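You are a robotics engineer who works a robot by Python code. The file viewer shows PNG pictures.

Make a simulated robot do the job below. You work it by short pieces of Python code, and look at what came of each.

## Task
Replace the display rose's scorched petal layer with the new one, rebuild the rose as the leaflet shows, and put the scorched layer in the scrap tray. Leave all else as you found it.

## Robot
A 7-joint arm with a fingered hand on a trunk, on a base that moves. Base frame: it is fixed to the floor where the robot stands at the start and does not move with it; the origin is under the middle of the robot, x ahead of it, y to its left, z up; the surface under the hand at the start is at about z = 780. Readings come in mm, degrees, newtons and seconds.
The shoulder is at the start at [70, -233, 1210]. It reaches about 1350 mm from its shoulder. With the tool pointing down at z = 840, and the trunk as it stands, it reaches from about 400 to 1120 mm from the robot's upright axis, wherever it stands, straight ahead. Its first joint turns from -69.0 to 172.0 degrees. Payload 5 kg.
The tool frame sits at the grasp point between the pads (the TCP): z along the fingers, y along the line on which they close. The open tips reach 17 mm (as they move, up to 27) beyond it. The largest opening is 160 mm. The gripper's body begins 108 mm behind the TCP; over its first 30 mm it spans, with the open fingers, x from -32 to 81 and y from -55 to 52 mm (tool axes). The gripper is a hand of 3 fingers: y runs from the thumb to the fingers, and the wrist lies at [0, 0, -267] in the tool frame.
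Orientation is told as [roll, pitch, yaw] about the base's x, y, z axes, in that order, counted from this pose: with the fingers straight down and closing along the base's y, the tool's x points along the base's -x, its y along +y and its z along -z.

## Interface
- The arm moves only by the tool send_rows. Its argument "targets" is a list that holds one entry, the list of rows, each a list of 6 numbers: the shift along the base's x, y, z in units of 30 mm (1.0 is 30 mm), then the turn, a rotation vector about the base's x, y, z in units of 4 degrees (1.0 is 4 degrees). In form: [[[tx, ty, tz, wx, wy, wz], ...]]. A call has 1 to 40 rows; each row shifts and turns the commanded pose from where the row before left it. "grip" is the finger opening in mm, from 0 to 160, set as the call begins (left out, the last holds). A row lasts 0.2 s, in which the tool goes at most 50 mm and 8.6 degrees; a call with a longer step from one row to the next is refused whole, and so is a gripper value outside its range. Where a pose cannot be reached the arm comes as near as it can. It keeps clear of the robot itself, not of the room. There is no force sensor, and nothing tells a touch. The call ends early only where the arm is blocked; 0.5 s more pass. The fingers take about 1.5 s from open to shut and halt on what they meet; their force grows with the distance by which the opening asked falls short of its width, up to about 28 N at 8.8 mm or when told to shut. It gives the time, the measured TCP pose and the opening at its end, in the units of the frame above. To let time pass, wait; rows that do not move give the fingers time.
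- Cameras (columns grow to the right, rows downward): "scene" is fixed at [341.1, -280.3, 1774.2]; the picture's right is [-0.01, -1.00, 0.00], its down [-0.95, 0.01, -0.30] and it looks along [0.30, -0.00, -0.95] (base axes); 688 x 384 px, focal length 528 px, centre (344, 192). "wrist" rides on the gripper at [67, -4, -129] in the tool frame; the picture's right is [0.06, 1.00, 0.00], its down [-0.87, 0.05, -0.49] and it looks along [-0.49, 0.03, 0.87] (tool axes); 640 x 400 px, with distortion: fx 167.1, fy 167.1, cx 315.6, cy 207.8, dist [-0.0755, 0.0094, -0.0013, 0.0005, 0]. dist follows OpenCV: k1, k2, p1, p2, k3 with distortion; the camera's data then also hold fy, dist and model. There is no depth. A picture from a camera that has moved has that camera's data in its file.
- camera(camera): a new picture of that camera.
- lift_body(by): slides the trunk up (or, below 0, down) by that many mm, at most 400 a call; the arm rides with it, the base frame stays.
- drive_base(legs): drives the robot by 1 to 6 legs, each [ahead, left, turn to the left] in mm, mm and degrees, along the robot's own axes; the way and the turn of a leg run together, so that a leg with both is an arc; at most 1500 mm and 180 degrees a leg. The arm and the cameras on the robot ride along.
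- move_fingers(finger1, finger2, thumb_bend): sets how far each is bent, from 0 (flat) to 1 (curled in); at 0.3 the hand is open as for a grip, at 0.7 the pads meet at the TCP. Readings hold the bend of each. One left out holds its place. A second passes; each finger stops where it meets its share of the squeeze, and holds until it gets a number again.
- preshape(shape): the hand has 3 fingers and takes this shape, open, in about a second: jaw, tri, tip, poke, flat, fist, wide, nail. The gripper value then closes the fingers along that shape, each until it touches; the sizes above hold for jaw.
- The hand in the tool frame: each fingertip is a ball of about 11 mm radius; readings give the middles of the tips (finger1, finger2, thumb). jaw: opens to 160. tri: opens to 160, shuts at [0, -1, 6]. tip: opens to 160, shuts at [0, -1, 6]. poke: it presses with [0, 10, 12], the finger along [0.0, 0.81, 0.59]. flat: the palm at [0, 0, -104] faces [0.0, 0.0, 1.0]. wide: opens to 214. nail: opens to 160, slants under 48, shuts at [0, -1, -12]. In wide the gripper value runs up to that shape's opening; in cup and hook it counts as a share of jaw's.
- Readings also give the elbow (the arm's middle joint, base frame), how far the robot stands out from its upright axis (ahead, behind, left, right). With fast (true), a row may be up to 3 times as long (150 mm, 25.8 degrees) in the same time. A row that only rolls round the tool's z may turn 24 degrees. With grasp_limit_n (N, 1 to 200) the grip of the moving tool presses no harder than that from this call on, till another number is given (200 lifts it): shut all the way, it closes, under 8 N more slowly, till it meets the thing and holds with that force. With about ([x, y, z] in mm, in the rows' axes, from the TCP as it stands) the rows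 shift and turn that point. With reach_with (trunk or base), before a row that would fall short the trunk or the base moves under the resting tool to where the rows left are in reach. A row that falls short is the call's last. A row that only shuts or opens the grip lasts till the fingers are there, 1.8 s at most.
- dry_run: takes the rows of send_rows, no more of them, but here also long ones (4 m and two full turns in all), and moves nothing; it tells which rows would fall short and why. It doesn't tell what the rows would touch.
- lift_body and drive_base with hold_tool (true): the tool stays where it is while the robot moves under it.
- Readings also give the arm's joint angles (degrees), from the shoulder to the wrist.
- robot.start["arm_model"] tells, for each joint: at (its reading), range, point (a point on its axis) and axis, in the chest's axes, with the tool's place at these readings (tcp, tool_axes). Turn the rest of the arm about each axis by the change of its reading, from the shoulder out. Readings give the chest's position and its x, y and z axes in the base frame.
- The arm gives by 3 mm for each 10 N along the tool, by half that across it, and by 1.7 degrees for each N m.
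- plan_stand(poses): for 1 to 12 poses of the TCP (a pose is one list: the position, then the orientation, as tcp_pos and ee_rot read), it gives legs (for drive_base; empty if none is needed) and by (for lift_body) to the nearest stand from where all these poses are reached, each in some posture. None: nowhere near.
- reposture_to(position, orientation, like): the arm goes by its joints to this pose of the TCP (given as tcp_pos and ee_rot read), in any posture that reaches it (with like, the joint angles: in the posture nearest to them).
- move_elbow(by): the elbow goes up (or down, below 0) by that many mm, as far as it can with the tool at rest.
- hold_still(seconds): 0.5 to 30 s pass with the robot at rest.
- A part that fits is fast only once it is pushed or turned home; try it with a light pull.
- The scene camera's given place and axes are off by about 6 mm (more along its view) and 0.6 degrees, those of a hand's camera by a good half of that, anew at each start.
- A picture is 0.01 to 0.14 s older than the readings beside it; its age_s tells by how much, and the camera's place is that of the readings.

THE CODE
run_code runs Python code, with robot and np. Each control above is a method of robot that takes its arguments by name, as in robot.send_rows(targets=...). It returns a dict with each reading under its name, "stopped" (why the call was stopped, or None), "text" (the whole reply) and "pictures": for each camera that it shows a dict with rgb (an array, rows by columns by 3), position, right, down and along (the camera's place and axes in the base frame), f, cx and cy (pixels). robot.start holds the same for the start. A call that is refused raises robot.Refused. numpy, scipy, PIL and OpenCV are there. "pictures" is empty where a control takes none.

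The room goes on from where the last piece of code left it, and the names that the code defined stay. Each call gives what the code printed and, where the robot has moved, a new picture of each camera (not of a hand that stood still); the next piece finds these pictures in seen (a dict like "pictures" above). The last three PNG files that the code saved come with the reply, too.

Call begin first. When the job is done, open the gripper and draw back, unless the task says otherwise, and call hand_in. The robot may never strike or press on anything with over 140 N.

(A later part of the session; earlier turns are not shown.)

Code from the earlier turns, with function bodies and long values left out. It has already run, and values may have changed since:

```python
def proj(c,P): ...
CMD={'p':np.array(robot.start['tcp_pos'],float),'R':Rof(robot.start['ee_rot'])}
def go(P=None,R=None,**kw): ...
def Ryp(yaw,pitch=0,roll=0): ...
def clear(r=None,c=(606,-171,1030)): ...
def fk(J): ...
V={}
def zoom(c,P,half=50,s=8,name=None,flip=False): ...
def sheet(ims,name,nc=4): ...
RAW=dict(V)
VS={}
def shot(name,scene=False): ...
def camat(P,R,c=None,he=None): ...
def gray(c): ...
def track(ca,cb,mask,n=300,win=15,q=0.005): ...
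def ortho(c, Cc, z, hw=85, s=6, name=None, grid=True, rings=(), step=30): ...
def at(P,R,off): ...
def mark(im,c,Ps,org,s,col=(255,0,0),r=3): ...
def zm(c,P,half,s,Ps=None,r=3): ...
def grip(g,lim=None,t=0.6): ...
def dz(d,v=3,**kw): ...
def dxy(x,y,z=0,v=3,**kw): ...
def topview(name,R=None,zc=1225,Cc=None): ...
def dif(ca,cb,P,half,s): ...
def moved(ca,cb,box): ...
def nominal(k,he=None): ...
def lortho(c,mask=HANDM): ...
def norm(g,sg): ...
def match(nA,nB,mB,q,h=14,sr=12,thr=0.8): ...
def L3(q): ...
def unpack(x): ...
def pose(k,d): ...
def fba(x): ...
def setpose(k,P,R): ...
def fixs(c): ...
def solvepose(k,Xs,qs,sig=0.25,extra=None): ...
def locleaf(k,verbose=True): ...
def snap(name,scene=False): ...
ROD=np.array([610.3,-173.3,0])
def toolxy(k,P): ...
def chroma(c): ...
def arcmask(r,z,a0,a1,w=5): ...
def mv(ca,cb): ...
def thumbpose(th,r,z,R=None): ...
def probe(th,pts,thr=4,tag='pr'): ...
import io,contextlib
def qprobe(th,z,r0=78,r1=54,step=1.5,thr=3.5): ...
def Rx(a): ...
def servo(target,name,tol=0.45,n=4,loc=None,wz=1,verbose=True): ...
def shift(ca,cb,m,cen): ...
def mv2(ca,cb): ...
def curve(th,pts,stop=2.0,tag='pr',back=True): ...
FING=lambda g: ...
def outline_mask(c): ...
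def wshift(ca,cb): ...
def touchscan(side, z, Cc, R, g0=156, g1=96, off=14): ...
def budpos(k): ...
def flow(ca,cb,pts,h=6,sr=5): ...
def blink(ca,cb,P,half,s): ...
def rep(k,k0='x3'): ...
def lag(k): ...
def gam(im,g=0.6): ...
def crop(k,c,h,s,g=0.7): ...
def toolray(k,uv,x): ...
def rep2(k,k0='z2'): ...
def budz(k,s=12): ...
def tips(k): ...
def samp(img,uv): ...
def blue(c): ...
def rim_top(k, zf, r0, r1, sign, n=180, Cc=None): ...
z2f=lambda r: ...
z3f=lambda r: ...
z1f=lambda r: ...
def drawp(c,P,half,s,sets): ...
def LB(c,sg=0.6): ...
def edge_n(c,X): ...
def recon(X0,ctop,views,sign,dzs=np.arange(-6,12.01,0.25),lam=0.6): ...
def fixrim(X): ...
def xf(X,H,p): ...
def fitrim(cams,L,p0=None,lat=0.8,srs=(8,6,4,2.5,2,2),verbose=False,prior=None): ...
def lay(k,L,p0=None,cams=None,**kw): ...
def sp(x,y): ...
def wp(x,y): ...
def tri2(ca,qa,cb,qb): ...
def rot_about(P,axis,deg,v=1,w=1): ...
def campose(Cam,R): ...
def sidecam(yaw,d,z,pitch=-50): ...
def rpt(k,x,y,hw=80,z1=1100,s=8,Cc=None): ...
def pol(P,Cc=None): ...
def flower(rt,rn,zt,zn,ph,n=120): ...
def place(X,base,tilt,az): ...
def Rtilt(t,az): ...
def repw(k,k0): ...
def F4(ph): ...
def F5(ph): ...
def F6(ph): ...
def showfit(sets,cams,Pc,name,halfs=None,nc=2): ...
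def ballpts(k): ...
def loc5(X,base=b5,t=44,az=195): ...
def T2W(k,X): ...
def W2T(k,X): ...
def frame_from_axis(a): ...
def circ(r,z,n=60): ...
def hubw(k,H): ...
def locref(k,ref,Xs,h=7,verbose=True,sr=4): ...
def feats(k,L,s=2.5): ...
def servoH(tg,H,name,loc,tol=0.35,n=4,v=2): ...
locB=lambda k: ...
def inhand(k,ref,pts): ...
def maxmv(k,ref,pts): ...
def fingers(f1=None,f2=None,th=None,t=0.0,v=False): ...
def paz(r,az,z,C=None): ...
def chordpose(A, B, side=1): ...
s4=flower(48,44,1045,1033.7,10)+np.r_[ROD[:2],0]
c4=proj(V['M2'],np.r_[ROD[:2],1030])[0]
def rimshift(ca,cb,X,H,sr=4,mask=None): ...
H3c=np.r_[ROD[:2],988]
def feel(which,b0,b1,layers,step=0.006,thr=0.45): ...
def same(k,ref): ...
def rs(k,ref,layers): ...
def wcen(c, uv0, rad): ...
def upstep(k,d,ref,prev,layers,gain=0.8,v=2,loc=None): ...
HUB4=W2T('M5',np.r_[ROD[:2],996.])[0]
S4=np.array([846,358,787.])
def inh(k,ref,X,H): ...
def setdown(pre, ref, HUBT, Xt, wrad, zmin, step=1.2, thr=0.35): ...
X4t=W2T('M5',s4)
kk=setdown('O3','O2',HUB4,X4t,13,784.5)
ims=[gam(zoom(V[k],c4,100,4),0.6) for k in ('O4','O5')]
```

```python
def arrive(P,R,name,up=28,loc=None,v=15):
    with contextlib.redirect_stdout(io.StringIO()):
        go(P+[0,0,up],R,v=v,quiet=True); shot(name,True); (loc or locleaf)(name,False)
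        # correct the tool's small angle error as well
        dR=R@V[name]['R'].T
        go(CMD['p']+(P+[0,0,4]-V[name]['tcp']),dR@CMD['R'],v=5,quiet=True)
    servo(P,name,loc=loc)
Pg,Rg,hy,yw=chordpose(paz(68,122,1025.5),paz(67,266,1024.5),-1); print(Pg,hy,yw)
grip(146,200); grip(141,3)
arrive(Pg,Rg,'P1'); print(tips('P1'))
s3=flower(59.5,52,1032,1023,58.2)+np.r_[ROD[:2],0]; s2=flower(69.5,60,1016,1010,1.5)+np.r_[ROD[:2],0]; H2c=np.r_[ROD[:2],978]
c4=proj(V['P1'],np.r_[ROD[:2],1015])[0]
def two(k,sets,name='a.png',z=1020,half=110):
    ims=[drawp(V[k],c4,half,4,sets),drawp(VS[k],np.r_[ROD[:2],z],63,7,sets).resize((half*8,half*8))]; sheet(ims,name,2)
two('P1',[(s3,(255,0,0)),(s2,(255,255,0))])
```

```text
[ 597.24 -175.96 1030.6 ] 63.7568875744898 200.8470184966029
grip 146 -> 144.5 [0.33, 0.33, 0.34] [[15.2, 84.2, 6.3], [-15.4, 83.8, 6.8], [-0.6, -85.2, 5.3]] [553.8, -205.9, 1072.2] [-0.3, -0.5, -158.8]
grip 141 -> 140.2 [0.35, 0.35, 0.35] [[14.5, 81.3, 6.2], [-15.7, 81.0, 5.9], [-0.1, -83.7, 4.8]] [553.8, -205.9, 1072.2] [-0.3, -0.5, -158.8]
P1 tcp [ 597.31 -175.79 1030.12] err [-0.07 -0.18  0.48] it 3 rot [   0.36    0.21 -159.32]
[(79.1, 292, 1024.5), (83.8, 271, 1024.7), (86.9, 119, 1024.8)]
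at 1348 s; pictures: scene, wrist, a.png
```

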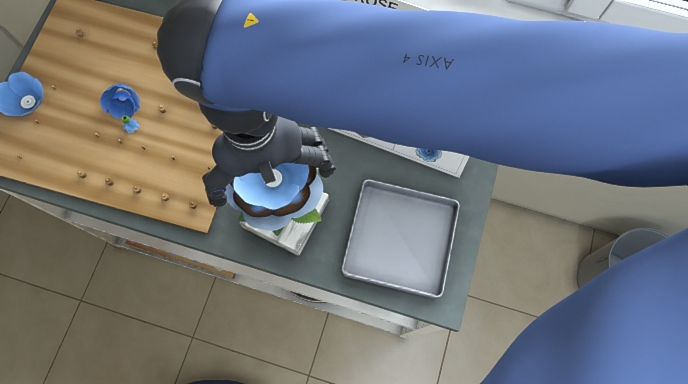

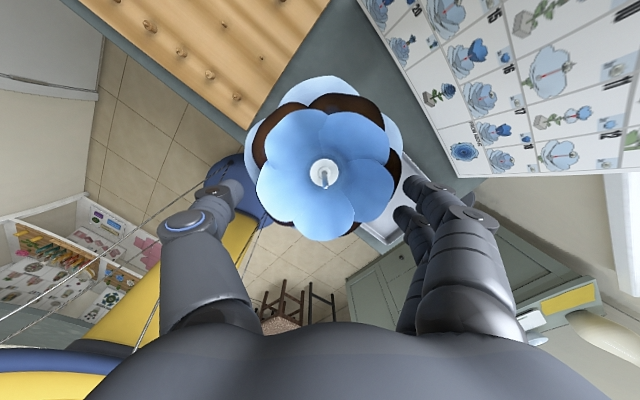

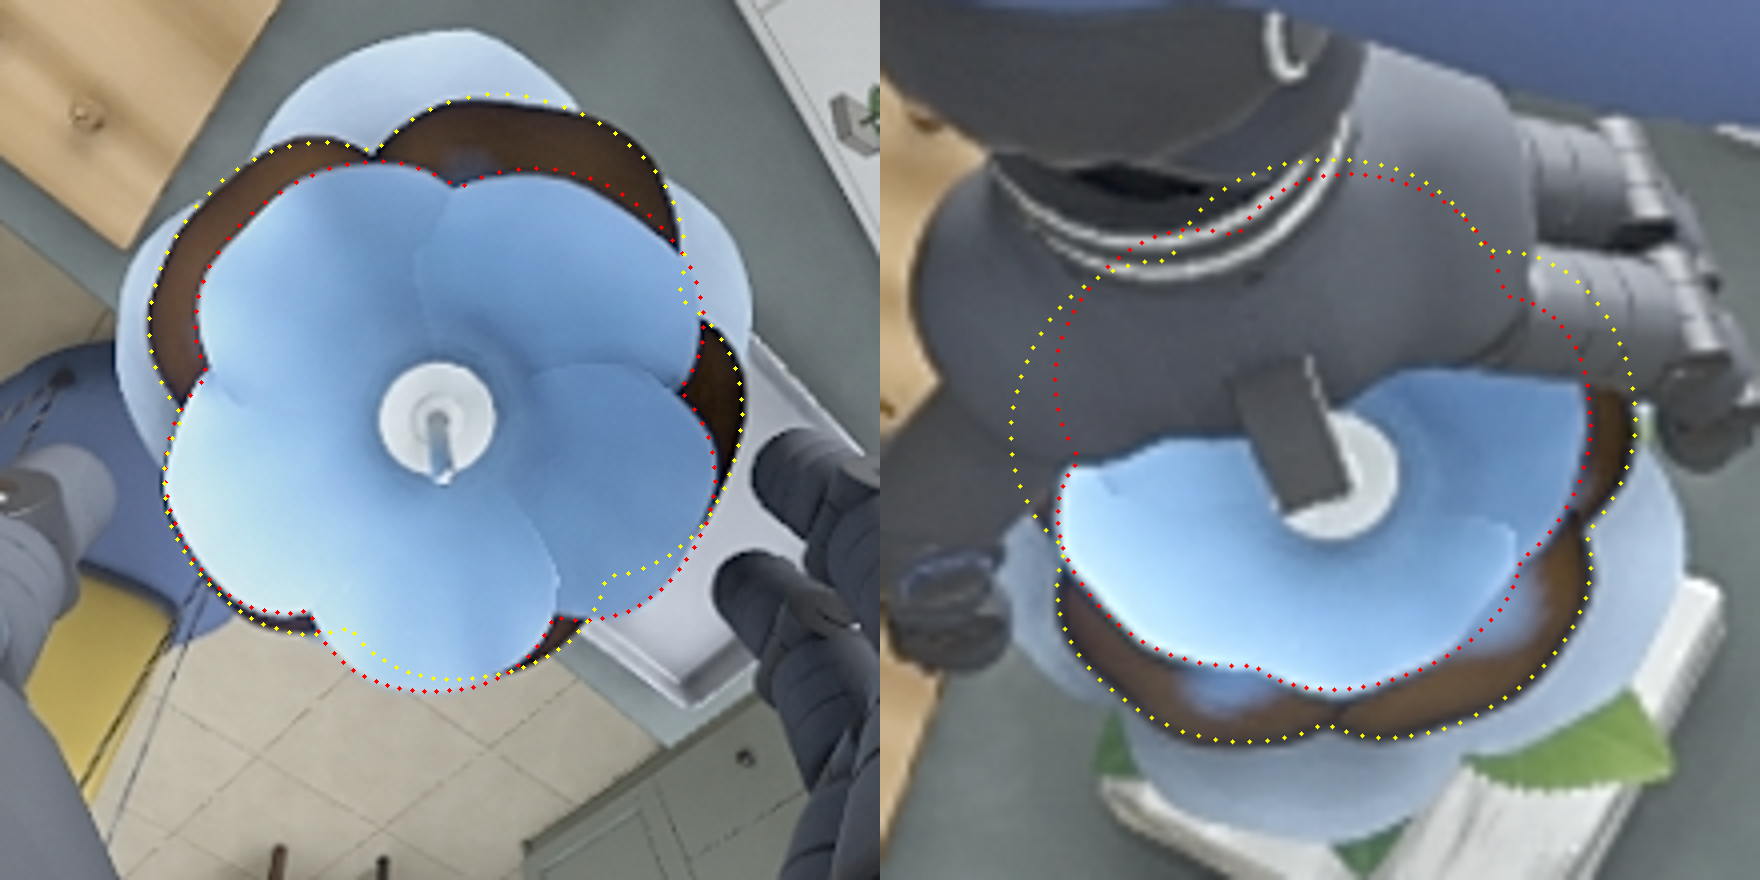

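```python
KPOSE='P1'; LAY=[(s3,H3c),(s2,H2c)]
bt=feel('th',0.385,0.47,LAY,step=0.007); fingers(th=bt-0.014,t=0.5,v=True)
bf=feel('f2',0.395,0.48,LAY,step=0.007)
shot('P2',True); same('P2','P1'); print(tips('P2'),rs('P2','P1',LAY)); two('P2',[(s3,(255,0,0)),(s2,(255,255,0))])
```

```text
th 0.385 [0.6, -81.2, 4.1] (84.4, 119, 1025.5) [tilt 0.0 az 221 rot 0.0 n 120] [tilt 0.0 az 291 rot 0.0 n 99]
th 0.392 [-0.5, -77.3, 5.1] (80.7, 120, 1024.5) [tilt 0.0 az 248 rot 0.0 n 120] [tilt 0.0 az 279 rot 0.0 n 99]
th 0.399 [-0.2, -72.3, 5.5] (75.7, 121, 1024.2) [tilt 0.0 az 221 rot 0.0 n 120] [tilt 0.0 az 211 rot 0.0 n 99]
th 0.406 [-1.0, -69.3, 4.0] (72.9, 122, 1025.7) [tilt 0.0 az 162 rot 0.0 n 120] [tilt 0.0 az 168 rot 0.0 n 99]
th 0.413 [-0.4, -67.1, 4.1] (70.6, 122, 1025.6) [tilt 0.0 az 181 rot 0.0 n 120] [tilt 0.0 az 135 rot -0.0 n 99]
th 0.420 [-0.3, -63.8, 3.4] (67.4, 122, 1026.3) [tilt 0.0 az 173 rot -0.0 n 117] [tilt 0.0 az 162 rot 0.0 n 97]
th 0.427 [-0.3, -63.8, 3.4] (67.4, 122, 1026.3) [tilt 0.6 az 313 rot 0.1 n 117] [tilt 0.3 az 321 rot 0.1 n 95]
fingers {'thumb_bend': 0.41300000000000003} [0.35, 0.35, 0.4] [[14.5, 81.3, 6.2], [-15.7, 81.0, 5.9], [-0.7, -67.2, 3.6]] 133.7
f2 0.395 [-15.2, 73.8, 5.6] (76.9, 269, 1024.9) [tilt 0.0 az 95 rot -0.0 n 119] [tilt 0.0 az 107 rot -0.0 n 99]
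f2 0.402 [-14.5, 70.5, 6.1] (73.6, 269, 1024.4) [tilt 0.0 az 109 rot -0.0 n 116] [tilt 0.0 az 75 rot 0.0 n 99]
f2 0.409 [-14.5, 70.5, 6.1] (73.6, 269, 1024.4) [tilt 0.0 az 108 rot 0.0 n 116] [tilt 0.0 az 67 rot 0.0 n 99]
f2 0.416 [-14.9, 68.7, 6.6] (72.1, 268, 1023.9) [tilt 0.0 az 81 rot -0.0 n 116] [tilt 0.0 az 69 rot -0.0 n 99]
f2 0.423 [-15.2, 67.6, 5.9] (71.2, 267, 1024.6) [tilt 0.0 az 165 rot -0.0 n 118] [tilt 0.0 az 314 rot 0.0 n 99]
f2 0.430 [-14.5, 65.6, 5.0] (69.1, 267, 1025.5) [tilt 0.0 az 87 rot -0.0 n 115] [tilt 0.0 az 40 rot 0.0 n 99]
f2 0.437 [-14.5, 65.6, 5.0] (69.1, 267, 1025.5) [tilt 0.0 az 76 rot -0.0 n 115] [tilt 0.0 az 32 rot 0.0 n 99]
f2 0.444 [-14.5, 63.3, 5.9] (67.0, 266, 1024.6) [tilt 0.0 az 162 rot 0.0 n 114] [tilt 0.0 az 322 rot 0.0 n 98]
f2 0.451 [-15.1, 61.1, 5.4] (65.2, 265, 1025.1) [tilt 0.0 az 78 rot -0.0 n 113] [tilt 0.0 az 6 rot 0.0 n 98]
f2 0.458 [-15.1, 61.1, 5.4] (65.2, 265, 1025.1) [tilt 0.0 az 273 rot -0.0 n 113] [tilt 0.0 az 313 rot 0.0 n 98]
f2 0.465 [-15.1, 58.7, 6.2] (63.1, 264, 1024.2) [tilt 2.0 az 103 rot 0.1 n 114] [tilt 0.6 az 104 rot -0.0 n 98]
[(79.1, 292, 1024.5), (63.1, 264, 1024.2), (73.8, 121, 1024.6)] [tilt 1.9 az 101 rot 0.2 n 114] [tilt 0.5 az 100 rot 0.1 n 98]
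at 1369 s; pictures: scene, wrist, a.png
```

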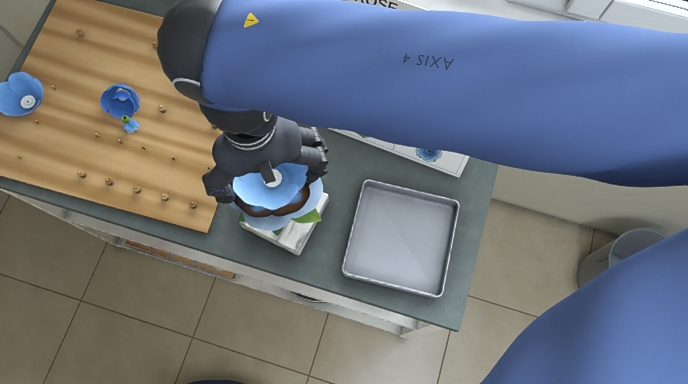

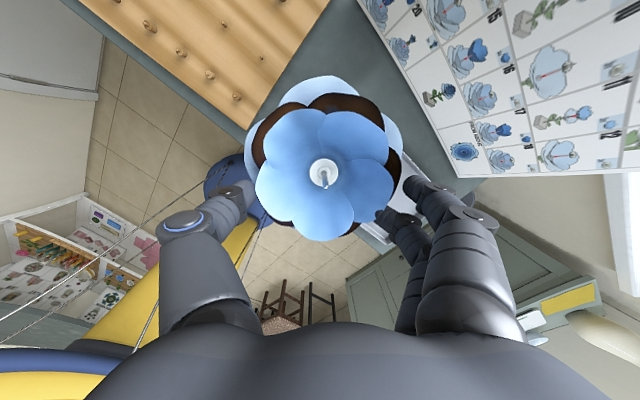

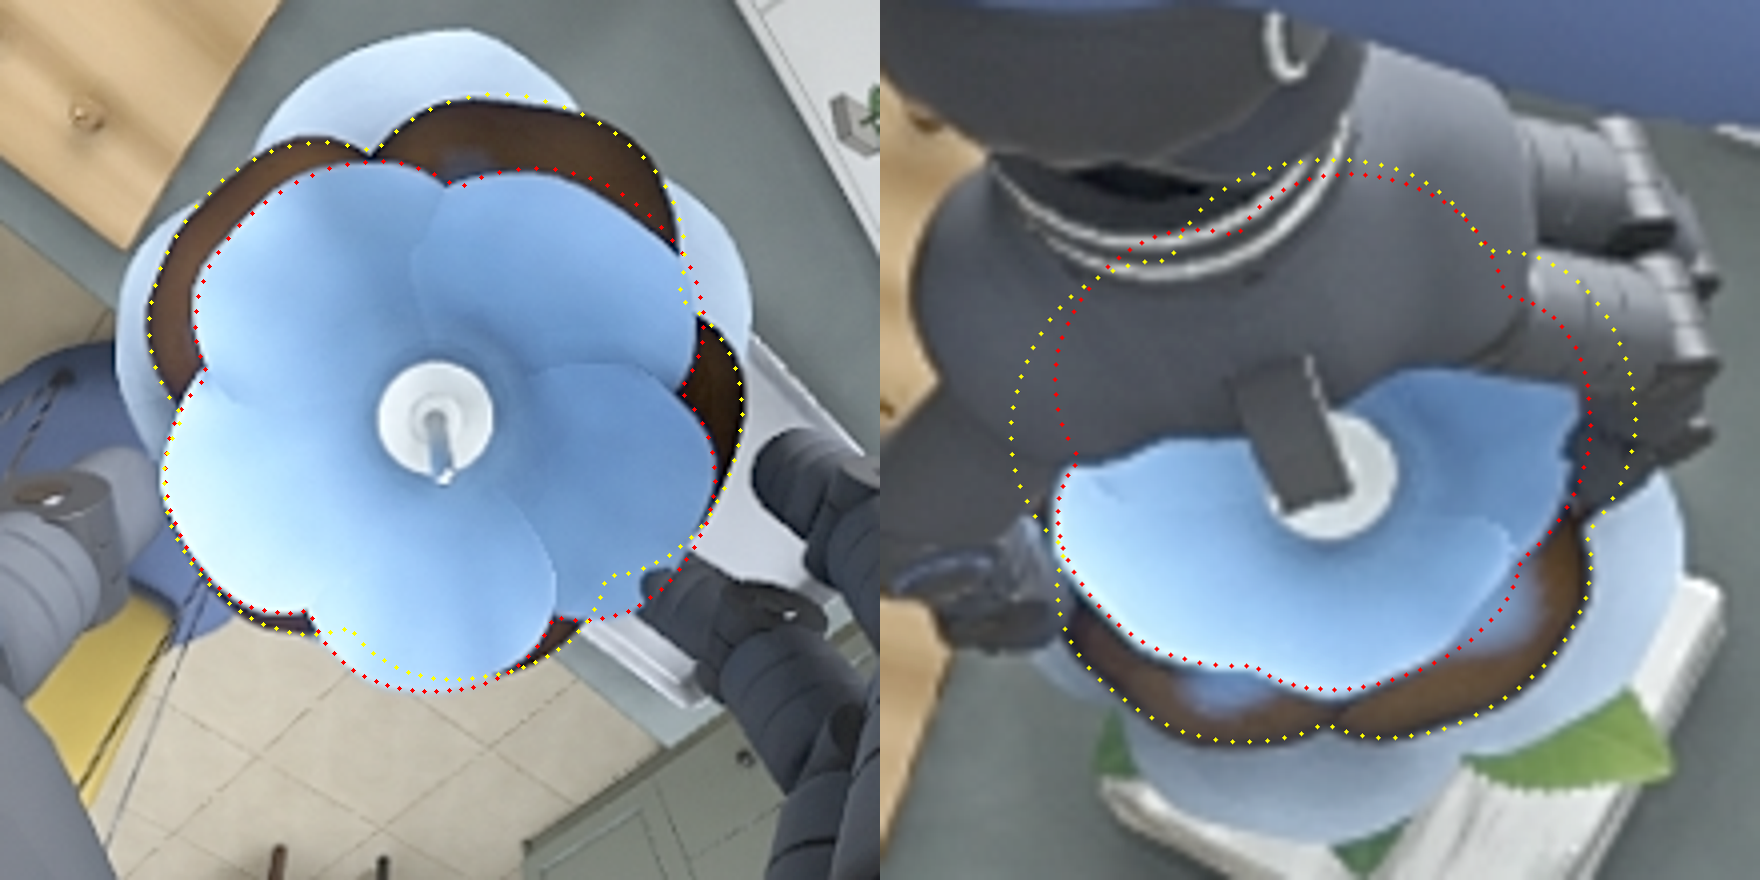

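```python
fingers(th=0.425,t=0.5,v=True); snap('P3'); same('P3','P1'); print(tips('P3'),rs('P3','P1',LAY))
fingers(f2=0.505,th=0.47,t=1.0,v=True); shot('P4',True); same('P4','P1'); print(tips('P4'),rs('P4','P1',LAY))
two('P4',[(s3,(255,0,0)),(s2,(255,255,0))])
```

```text
fingers {'thumb_bend': 0.425} [0.35, 0.46, 0.4] [[14.5, 81.3, 6.2], [-15.1, 58.7, 6.2], [0.2, -70.5, 5.1]] 137.2
[(79.1, 292, 1024.5), (63.1, 264, 1024.2), (73.8, 121, 1024.6)] [tilt 1.9 az 101 rot 0.2 n 114] [tilt 0.5 az 100 rot 0.1 n 98]
fingers {'finger2': 0.505, 'thumb_bend': 0.47} [0.35, 0.5, 0.42] [[14.5, 81.3, 6.2], [-15.3, 50.9, 6.3], [1.0, -66.9, 5.7]] 133.1
[(79.1, 292, 1024.5), (56.3, 260, 1024.1), (70.2, 121, 1024.0)] [tilt 4.2 az 77 rot 1.4 n 94] [tilt 0.2 az 96 rot 0.1 n 92]
at 1373 s; pictures: scene, wrist, a.png
```

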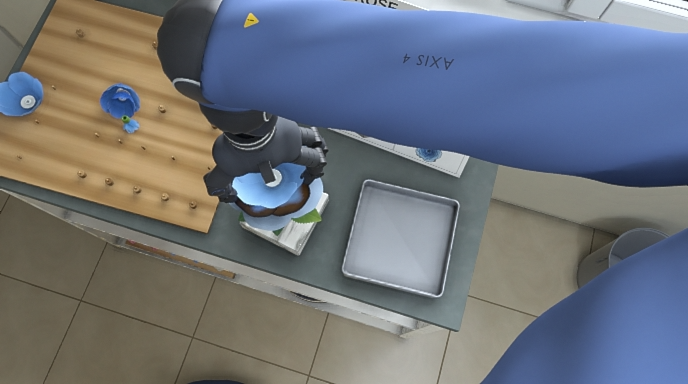

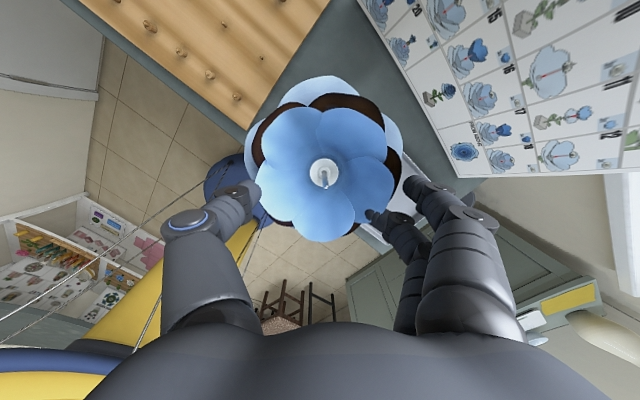

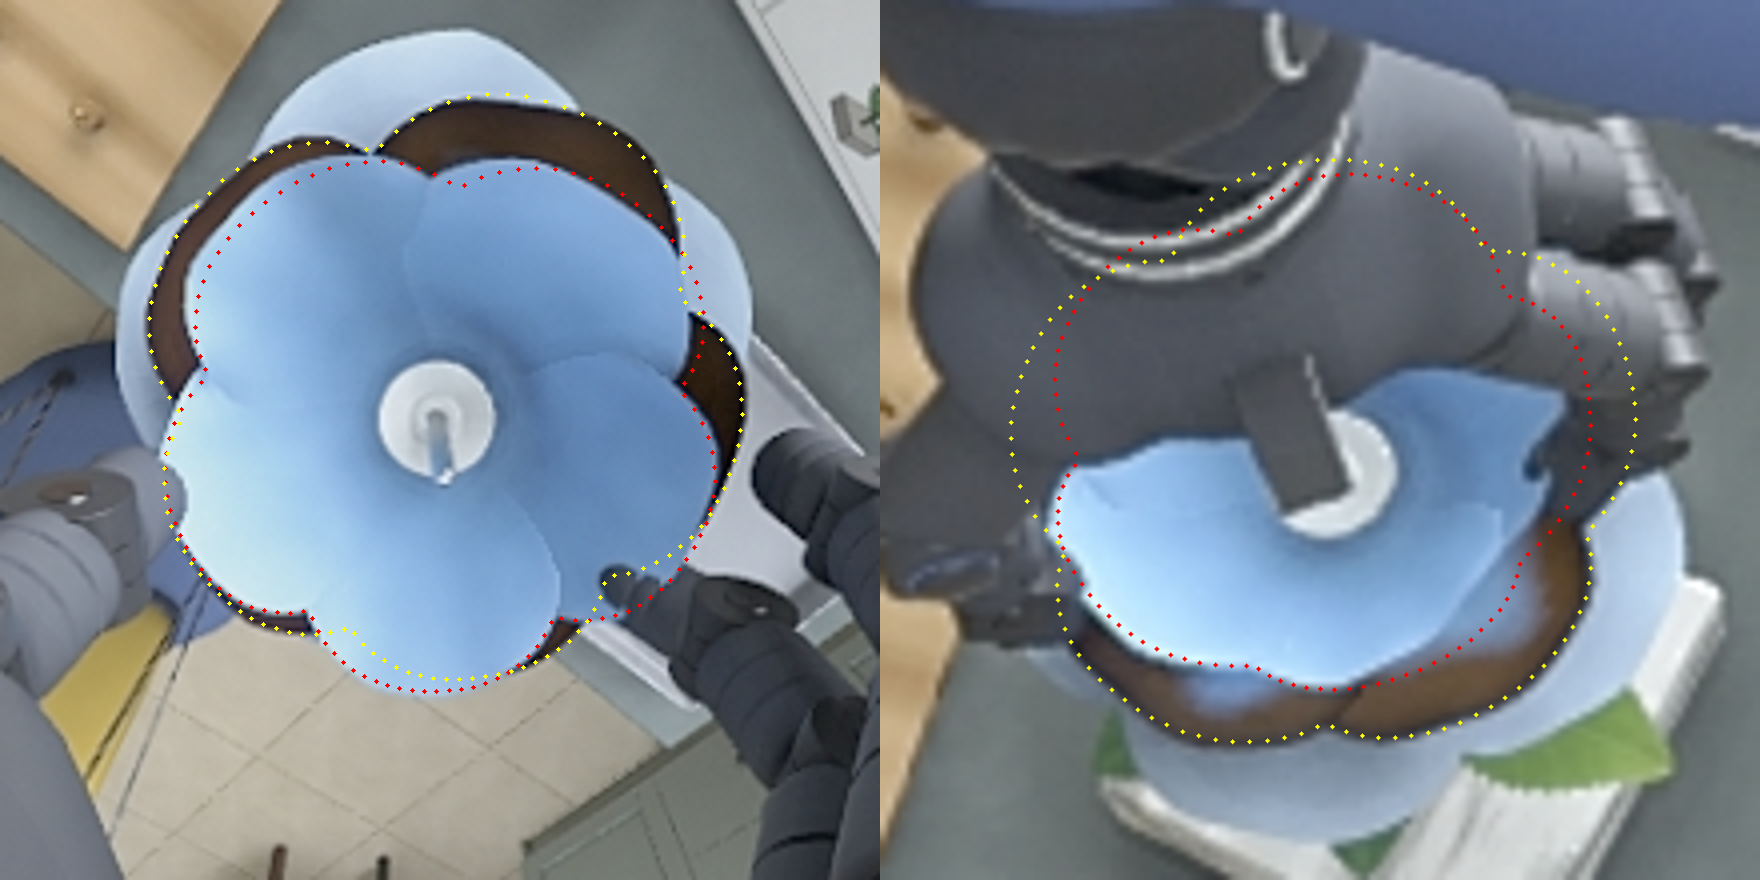

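```python
def rp(k,ref='P1'): snap(k); same(k,ref); print('   ',tips(k),rs(k,ref,LAY))
fingers(f2=0.44,t=1.0,v=True); rp('P5')
fingers(th=0.432,t=1.0,v=True); rp('P6')
fingers(f2=0.457,t=1.0,v=True); rp('P7')
```

```text
fingers {'finger2': 0.44} [0.35, 0.44, 0.41] [[14.5, 81.3, 6.2], [-15.3, 63.1, 5.6], [0.1, -67.1, 6.0]] 133.8
    [(79.1, 292, 1024.5), (67.1, 266, 1024.9), (70.5, 121, 1023.7)] [tilt 0.4 az 283 rot 2.7 n 107] [tilt 0.4 az 106 rot 0.4 n 93]
fingers {'thumb_bend': 0.432} [0.35, 0.44, 0.41] [[14.5, 81.3, 6.2], [-15.3, 63.1, 5.6], [-0.3, -68.1, 5.7]] 135.5
    [(79.1, 292, 1024.5), (67.1, 266, 1024.9), (71.6, 121, 1024.0)] [tilt 0.4 az 290 rot 2.7 n 105] [tilt 0.4 az 106 rot 0.4 n 92]
fingers {'finger2': 0.457} [0.35, 0.45, 0.4] [[14.5, 81.3, 6.2], [-14.1, 62.2, 6.2], [-0.3, -68.1, 5.7]] 135.4
    [(79.1, 292, 1024.5), (65.8, 266, 1024.3), (71.6, 121, 1024.0)] [tilt 0.3 az 293 rot 2.7 n 104] [tilt 0.5 az 105 rot 0.4 n 92]
at 1379 s; pictures: scene, wrist
```

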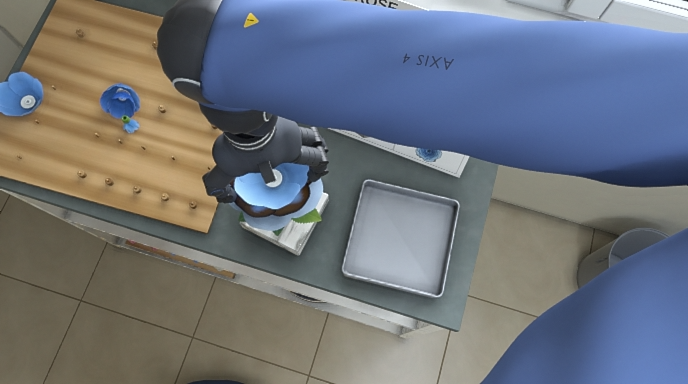

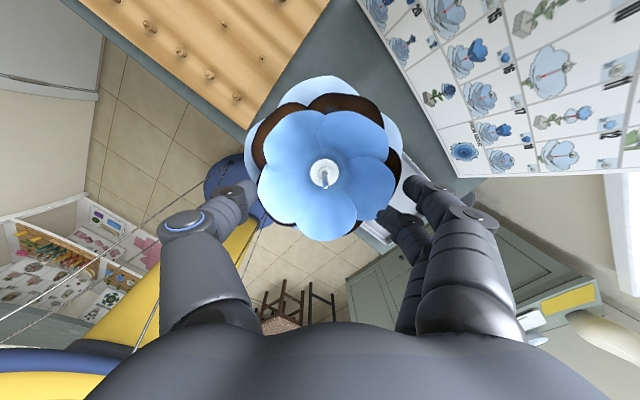

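```python
servo(V['P1']['tcp']+[0,0,1.2],'P8',tol=0.6); print(tips('P8'),rs('P8','P1',LAY))
KPOSE='P8'; s3=flower(59.5,52,1032,1023,60.7)+np.r_[ROD[:2],0]; LAY=[(s3,H3c),(s2,H2c)]
bt=feel('th',0.438,0.48,LAY,step=0.006)
```

```text
P8 tcp [ 596.85 -175.17 1031.16] err [ 0.46 -0.62  0.16] it 3 rot [   0.34    0.18 -159.34]
[(78.3, 292, 1025.5), (65.2, 266, 1025.3), (72.3, 121, 1025.1)] [tilt 0.3 az 333 rot 3.0 n 106] [tilt 0.7 az 95 rot 0.4 n 93]
th 0.438 [-0.3, -68.1, 5.7] (72.3, 121, 1025.1) [tilt 0.0 az 315 rot -0.0 n 120] [tilt 0.0 az 326 rot -0.0 n 105]
th 0.444 [0.3, -65.1, 4.9] (69.3, 121, 1025.9) [tilt 0.0 az 231 rot -0.0 n 120] [tilt 0.0 az 1 rot -0.0 n 104]
th 0.450 [0.2, -62.7, 5.0] (66.9, 122, 1025.8) [tilt 0.0 az 257 rot -0.0 n 117] [tilt 0.0 az 329 rot -0.0 n 101]
th 0.456 [0.5, -62.0, 4.7] (66.2, 122, 1026.1) [tilt 0.4 az 295 rot 0.3 n 114] [tilt 0.1 az 252 rot 0.1 n 100]
th 0.462 [0.0, -59.8, 5.3] (64.1, 123, 1025.5) [tilt 1.4 az 311 rot 0.9 n 111] [tilt 0.2 az 263 rot 0.5 n 97]
at 1388 s; pictures: scene, wrist
```

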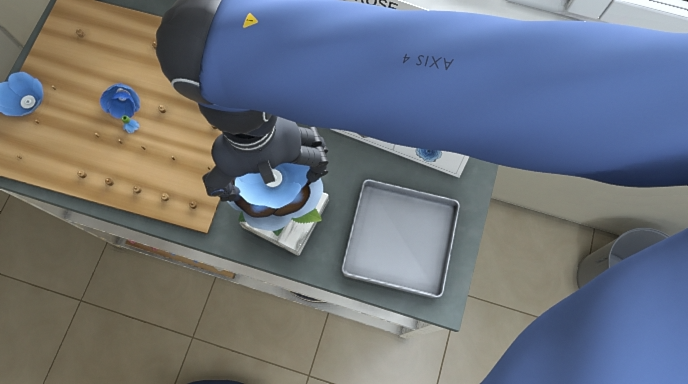

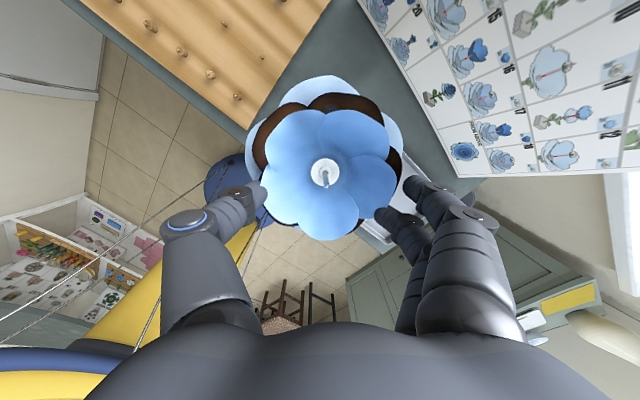

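```python
fingers(f2=0.51,th=0.51,t=1.0,v=True); shot('P9',True); same('P9','P8'); print(tips('P9'),rs('P9','P8',LAY))
two('P9',[(s3,(255,0,0)),(s2,(255,255,0))])
```

```text
fingers {'finger2': 0.51, 'thumb_bend': 0.51} [0.35, 0.49, 0.51] [[14.5, 81.3, 6.2], [-14.8, 52.8, 6.0], [0.5, -49.5, 5.1]] 116.6
[(78.3, 292, 1025.5), (56.4, 260, 1025.6), (54.0, 124, 1025.8)] [tilt 3.3 az 311 rot 2.4 n 60] [tilt 0.9 az 128 rot 1.5 n 70]
at 1391 s; pictures: scene, wrist, a.png
```

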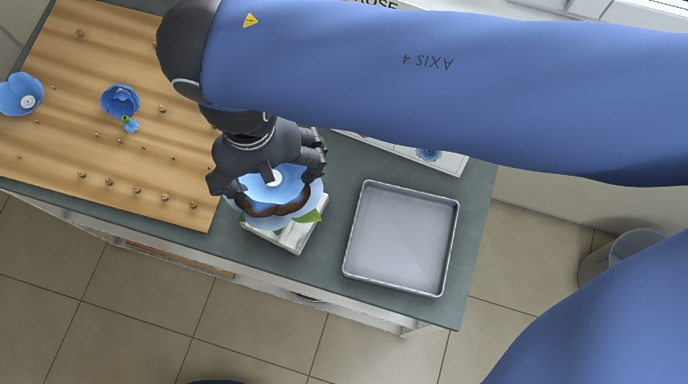

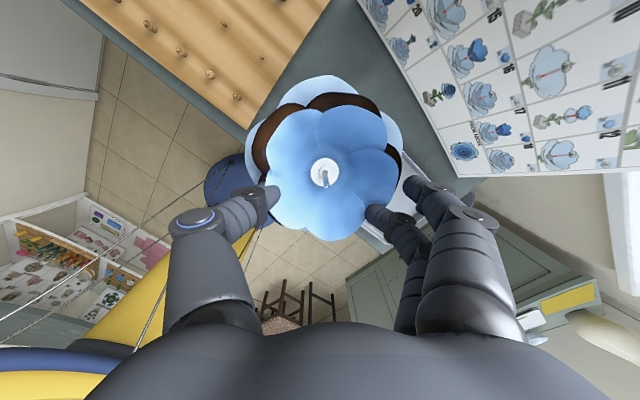

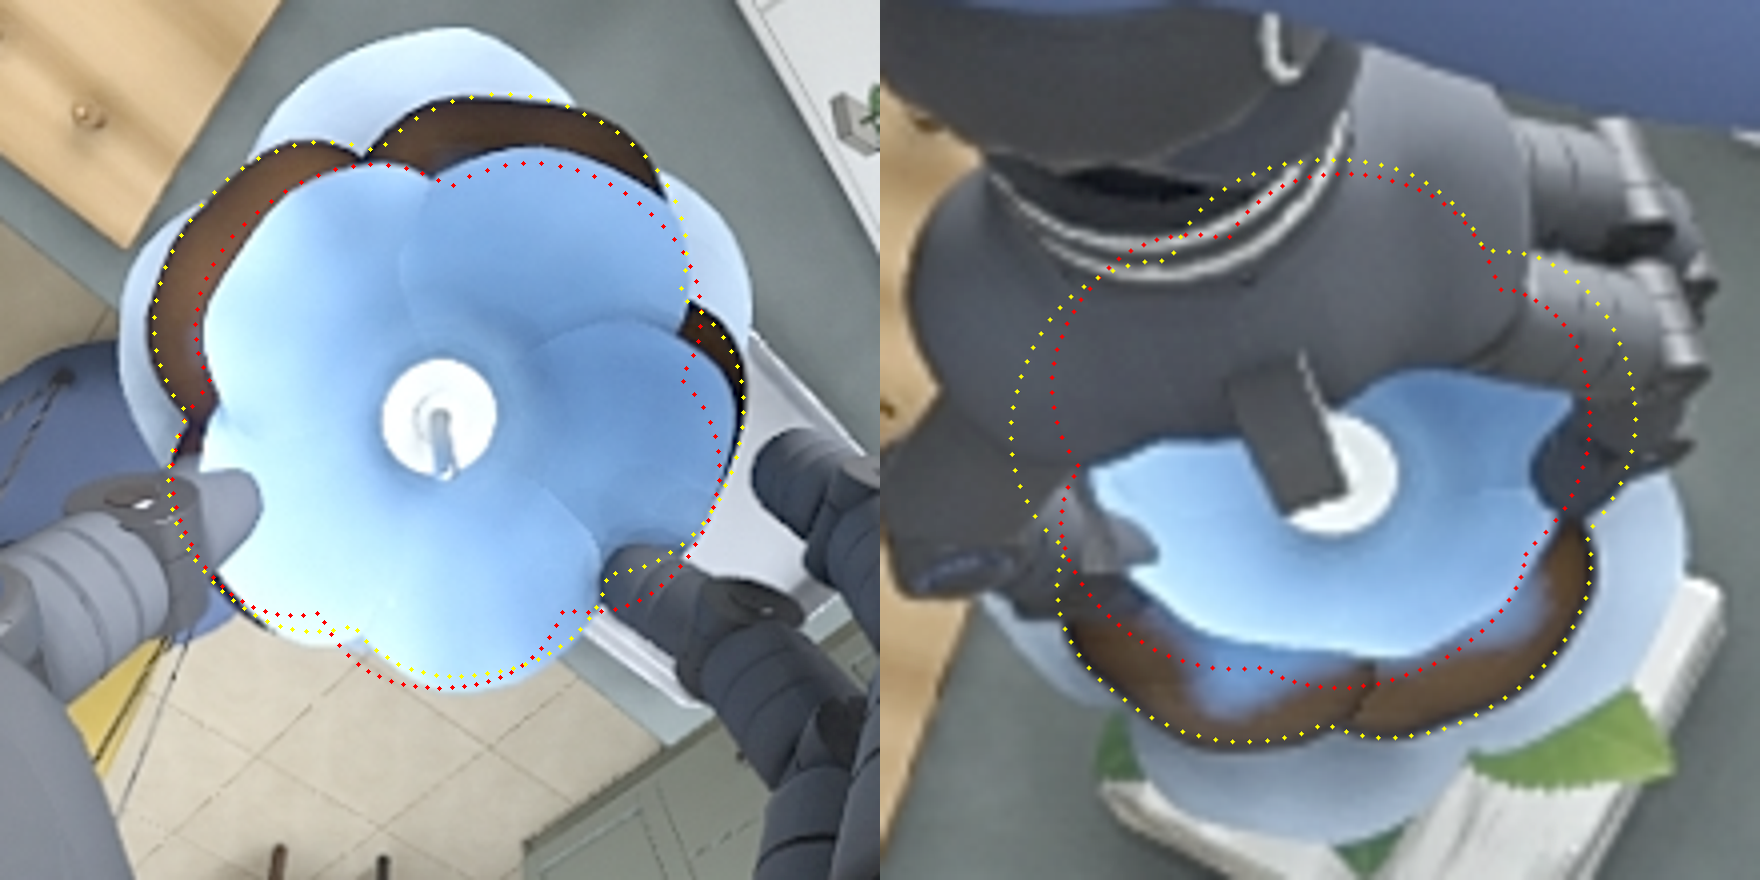

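```python
fingers(f2=0.47,th=0.47,t=0.5); fingers(f2=0.43,th=0.42,t=0.5); grip(141,200)
dz(30,v=6,quiet=True)
topview('Q0',Ryp(201),1200); locleaf('Q0')
gam(ortho(V['Q0'],ROD,1028,hw=85,s=6,rings=(50,60,70)),0.8).save('a.png')
```

```text
grip 141 -> 140.8 [0.35, 0.35, 0.35] [[14.5, 81.3, 6.2], [-14.8, 80.8, 7.6], [-0.5, -81.7, 5.1]] [597.0, -176.4, 1032.4] [0.5, 0.3, -159.3]
t 1397.4 tcp [553.9, -206.1, 1073.0] rot [0.0, -0.3, -158.7] open 140.8 stop None J [119.4, 54.7, -122.2, 133.3, -73.6, 7.0, -126.6]
  ERR [ 0.79 -1.81  4.34]
Q0 n 34 tcp [ 554.33 -203.98 1072.06] rot [  -0.23   -0.57 -158.84] sd [0.32 0.32 0.34] rms 0.07
at 1398 s; pictures: scene, wrist, a.png
```

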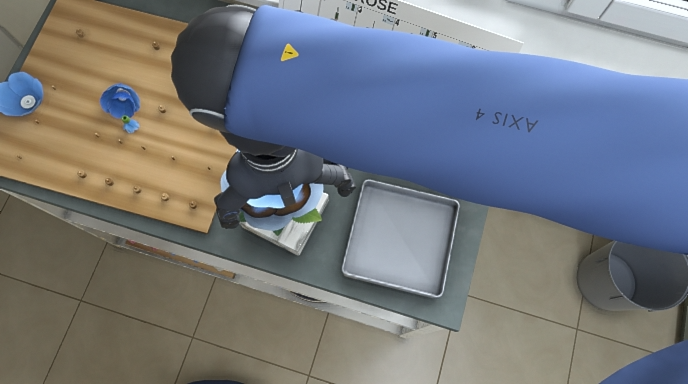

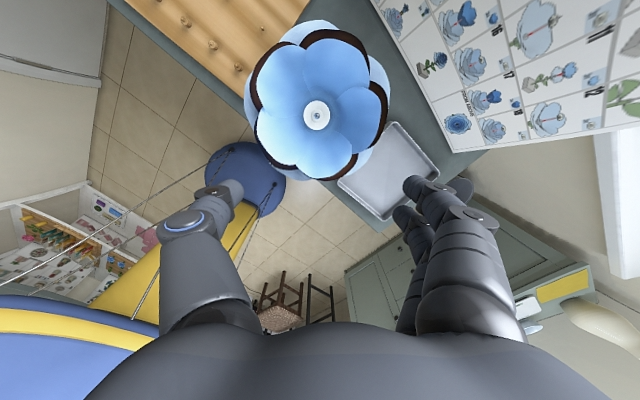

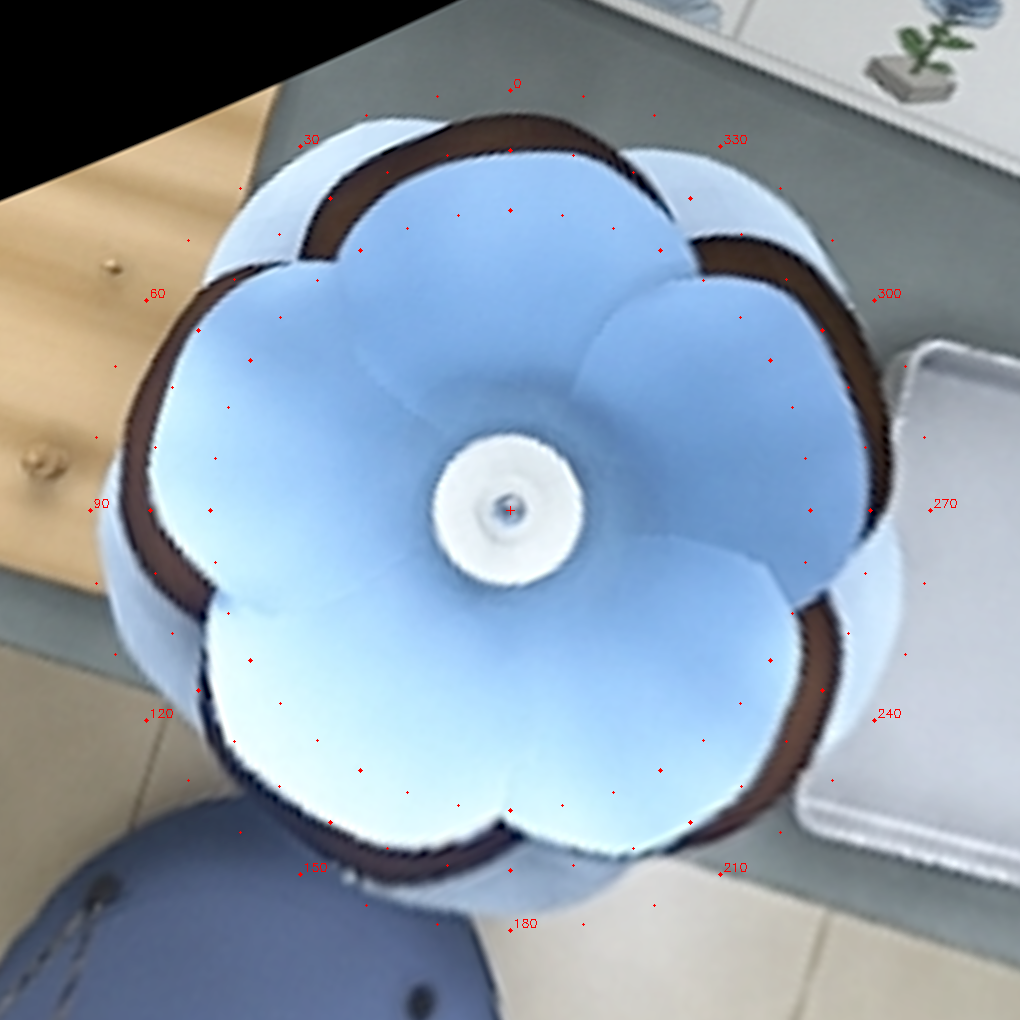

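```python
R3g=Ryp(196)@Rx(-1.65); P3g=at(np.r_[ROD[:2],1022.5],R3g,[0,-2.5,5.5]); print(P3g)
grip(138,2.5)
arrive(P3g,R3g,'Q1'); print(tips('Q1'))
s3=flower(59.5,52,1032,1023,70.3)+np.r_[ROD[:2],0]; s2=flower(69.5,60,1016,1010,2.5)+np.r_[ROD[:2],0]; LAY=[(s3,H3c),(s2,H2c)]
c4=proj(V['Q1'],np.r_[ROD[:2],1015])[0]
def gq(g,lim=None,t=0.6):
    with contextlib.redirect_stdout(io.StringIO()): return grip(g,lim,t)
for g_ in (126,118,112,107,103.5,100,96.5):
    r=gq(g_); snap('Q2'); same('Q2','Q1'); o=[rimshift(V['Q1'],V['Q2'],X,H) for X,H in LAY]
    print(g_,r['opening'],tips('Q2'),rs('Q2','Q1',LAY))
    if max(o[0][0],o[1][0])>1.0: break
shot('Q2',True); same('Q2','Q1'); two('Q2',[(s3,(255,0,0)),(s2,(255,255,0))])
```

```text
[ 610.95 -175.55 1028.07]
grip 138 -> 138.6 [0.35, 0.36, 0.36] [[15.5, 80.2, 7.8], [-14.0, 78.3, 7.2], [-0.6, -80.7, 4.3]] [554.3, -205.8, 1072.6] [-0.1, -0.6, -158.8]
Q1 tcp [ 611.22 -175.63 1027.75] err [-0.27  0.08  0.32] it 3 rot [   1.74   -0.05 -163.92]
[(84.4, 297, 1022.4), (82.1, 276, 1022.9), (78.0, 106, 1021.0)]
126 126.2 [(77.7, 298, 1023.6), (77.2, 275, 1023.0), (71.5, 106, 1021.0)] [tilt 0.0 az 120 rot -0.0 n 118] [tilt 0.0 az 117 rot 0.0 n 101]
118 118.6 [(72.2, 298, 1024.3), (74.0, 275, 1023.0), (68.4, 106, 1020.6)] [tilt 0.0 az 80 rot 0.0 n 116] [tilt 0.0 az 110 rot -0.0 n 93]
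112 112.4 [(70.3, 299, 1024.0), (70.5, 274, 1022.5), (65.1, 106, 1021.1)] [tilt 0.0 az 278 rot 0.0 n 113] [tilt 0.1 az 118 rot 0.0 n 95]
107 107.2 [(68.6, 299, 1023.3), (69.5, 274, 1024.0), (62.9, 106, 1020.5)] [tilt 2.0 az 294 rot 0.4 n 107] [tilt 0.1 az 211 rot -0.1 n 85]
at 1416 s; pictures: scene, wrist, a.png
```

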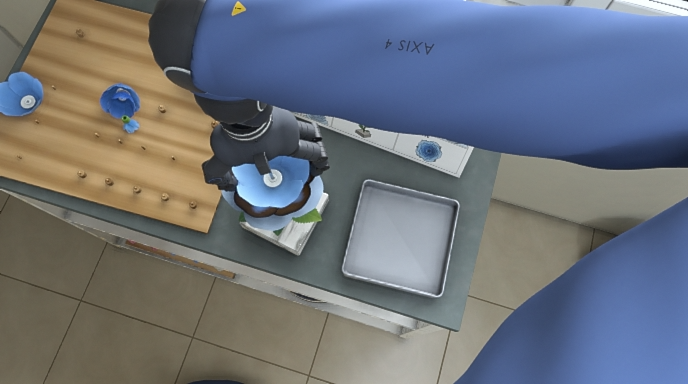

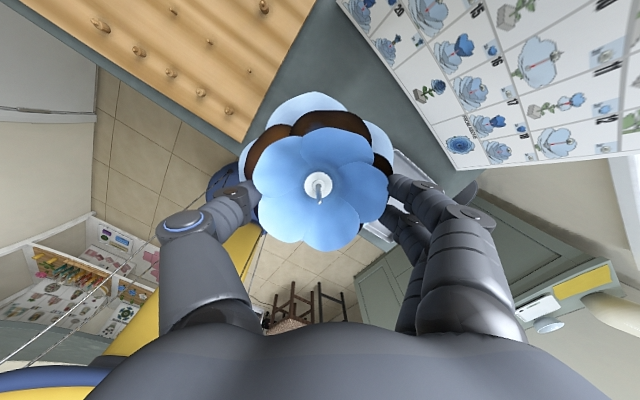

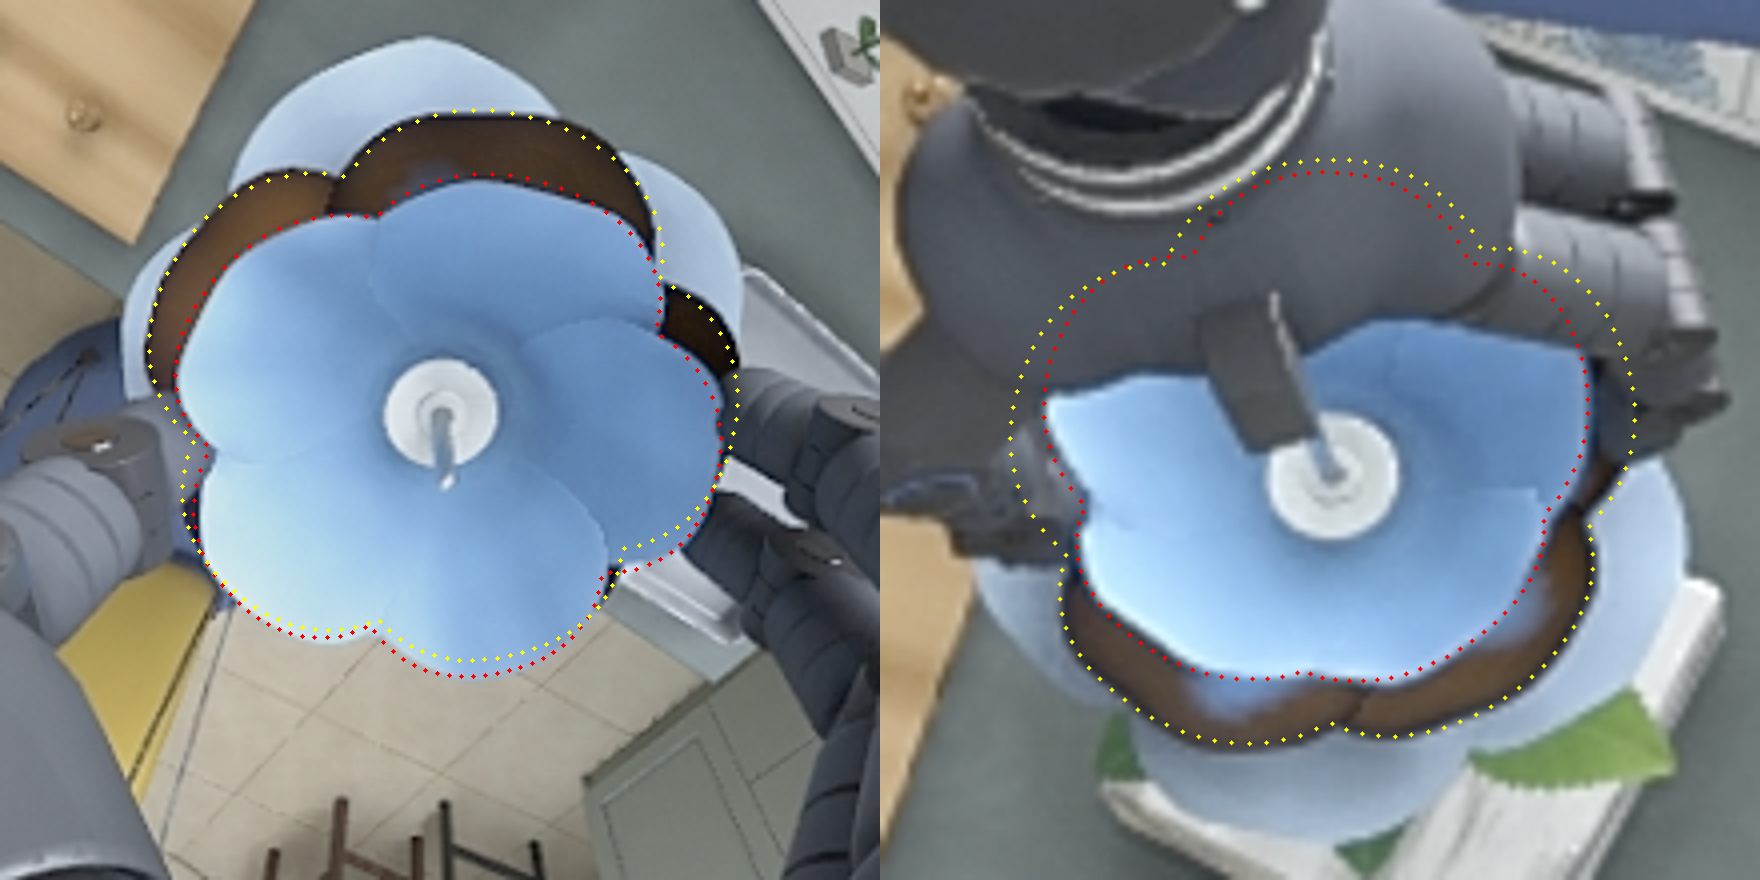

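```python
gq(114); P3g=at(np.r_[ROD[:2],1022.7],R3g,[0,0.0,5.5]); servo(P3g,'Q3',tol=0.55); print(tips('Q3'),rs('Q3','Q1',LAY))
for g_ in (106,93):
    r=gq(g_,2.5,1.0); snap('Q4'); same('Q4','Q3'); print(g_,r['opening'],tips('Q4'),rs('Q4','Q3',LAY))
shot('Q4',True); same('Q4','Q3'); two('Q4',[(s3,(255,0,0)),(s2,(255,255,0))])
```

```text
Q3 tcp [ 610.44 -173.22 1028.49] err [-0.19  0.07 -0.29] it 2 rot [   1.73   -0.02 -163.89]
[(69.4, 299, 1024.7), (68.8, 274, 1023.5), (69.1, 106, 1021.1)] [tilt 0.7 az 283 rot 0.4 n 110] [tilt 0.4 az 198 rot 0.0 n 88]
106 106.5 [(65.6, 299, 1023.5), (65.4, 273, 1024.3), (64.3, 106, 1021.7)] [tilt 0.1 az 285 rot -0.2 n 117] [tilt 0.1 az 300 rot -0.2 n 97]
93 99.6 [(61.8, 301, 1024.0), (61.9, 273, 1024.6), (63.3, 105, 1022.0)] [tilt 0.5 az 136 rot -0.1 n 110] [tilt 0.0 az 282 rot -0.2 n 91]
at 1425 s; pictures: scene, wrist, a.png
```

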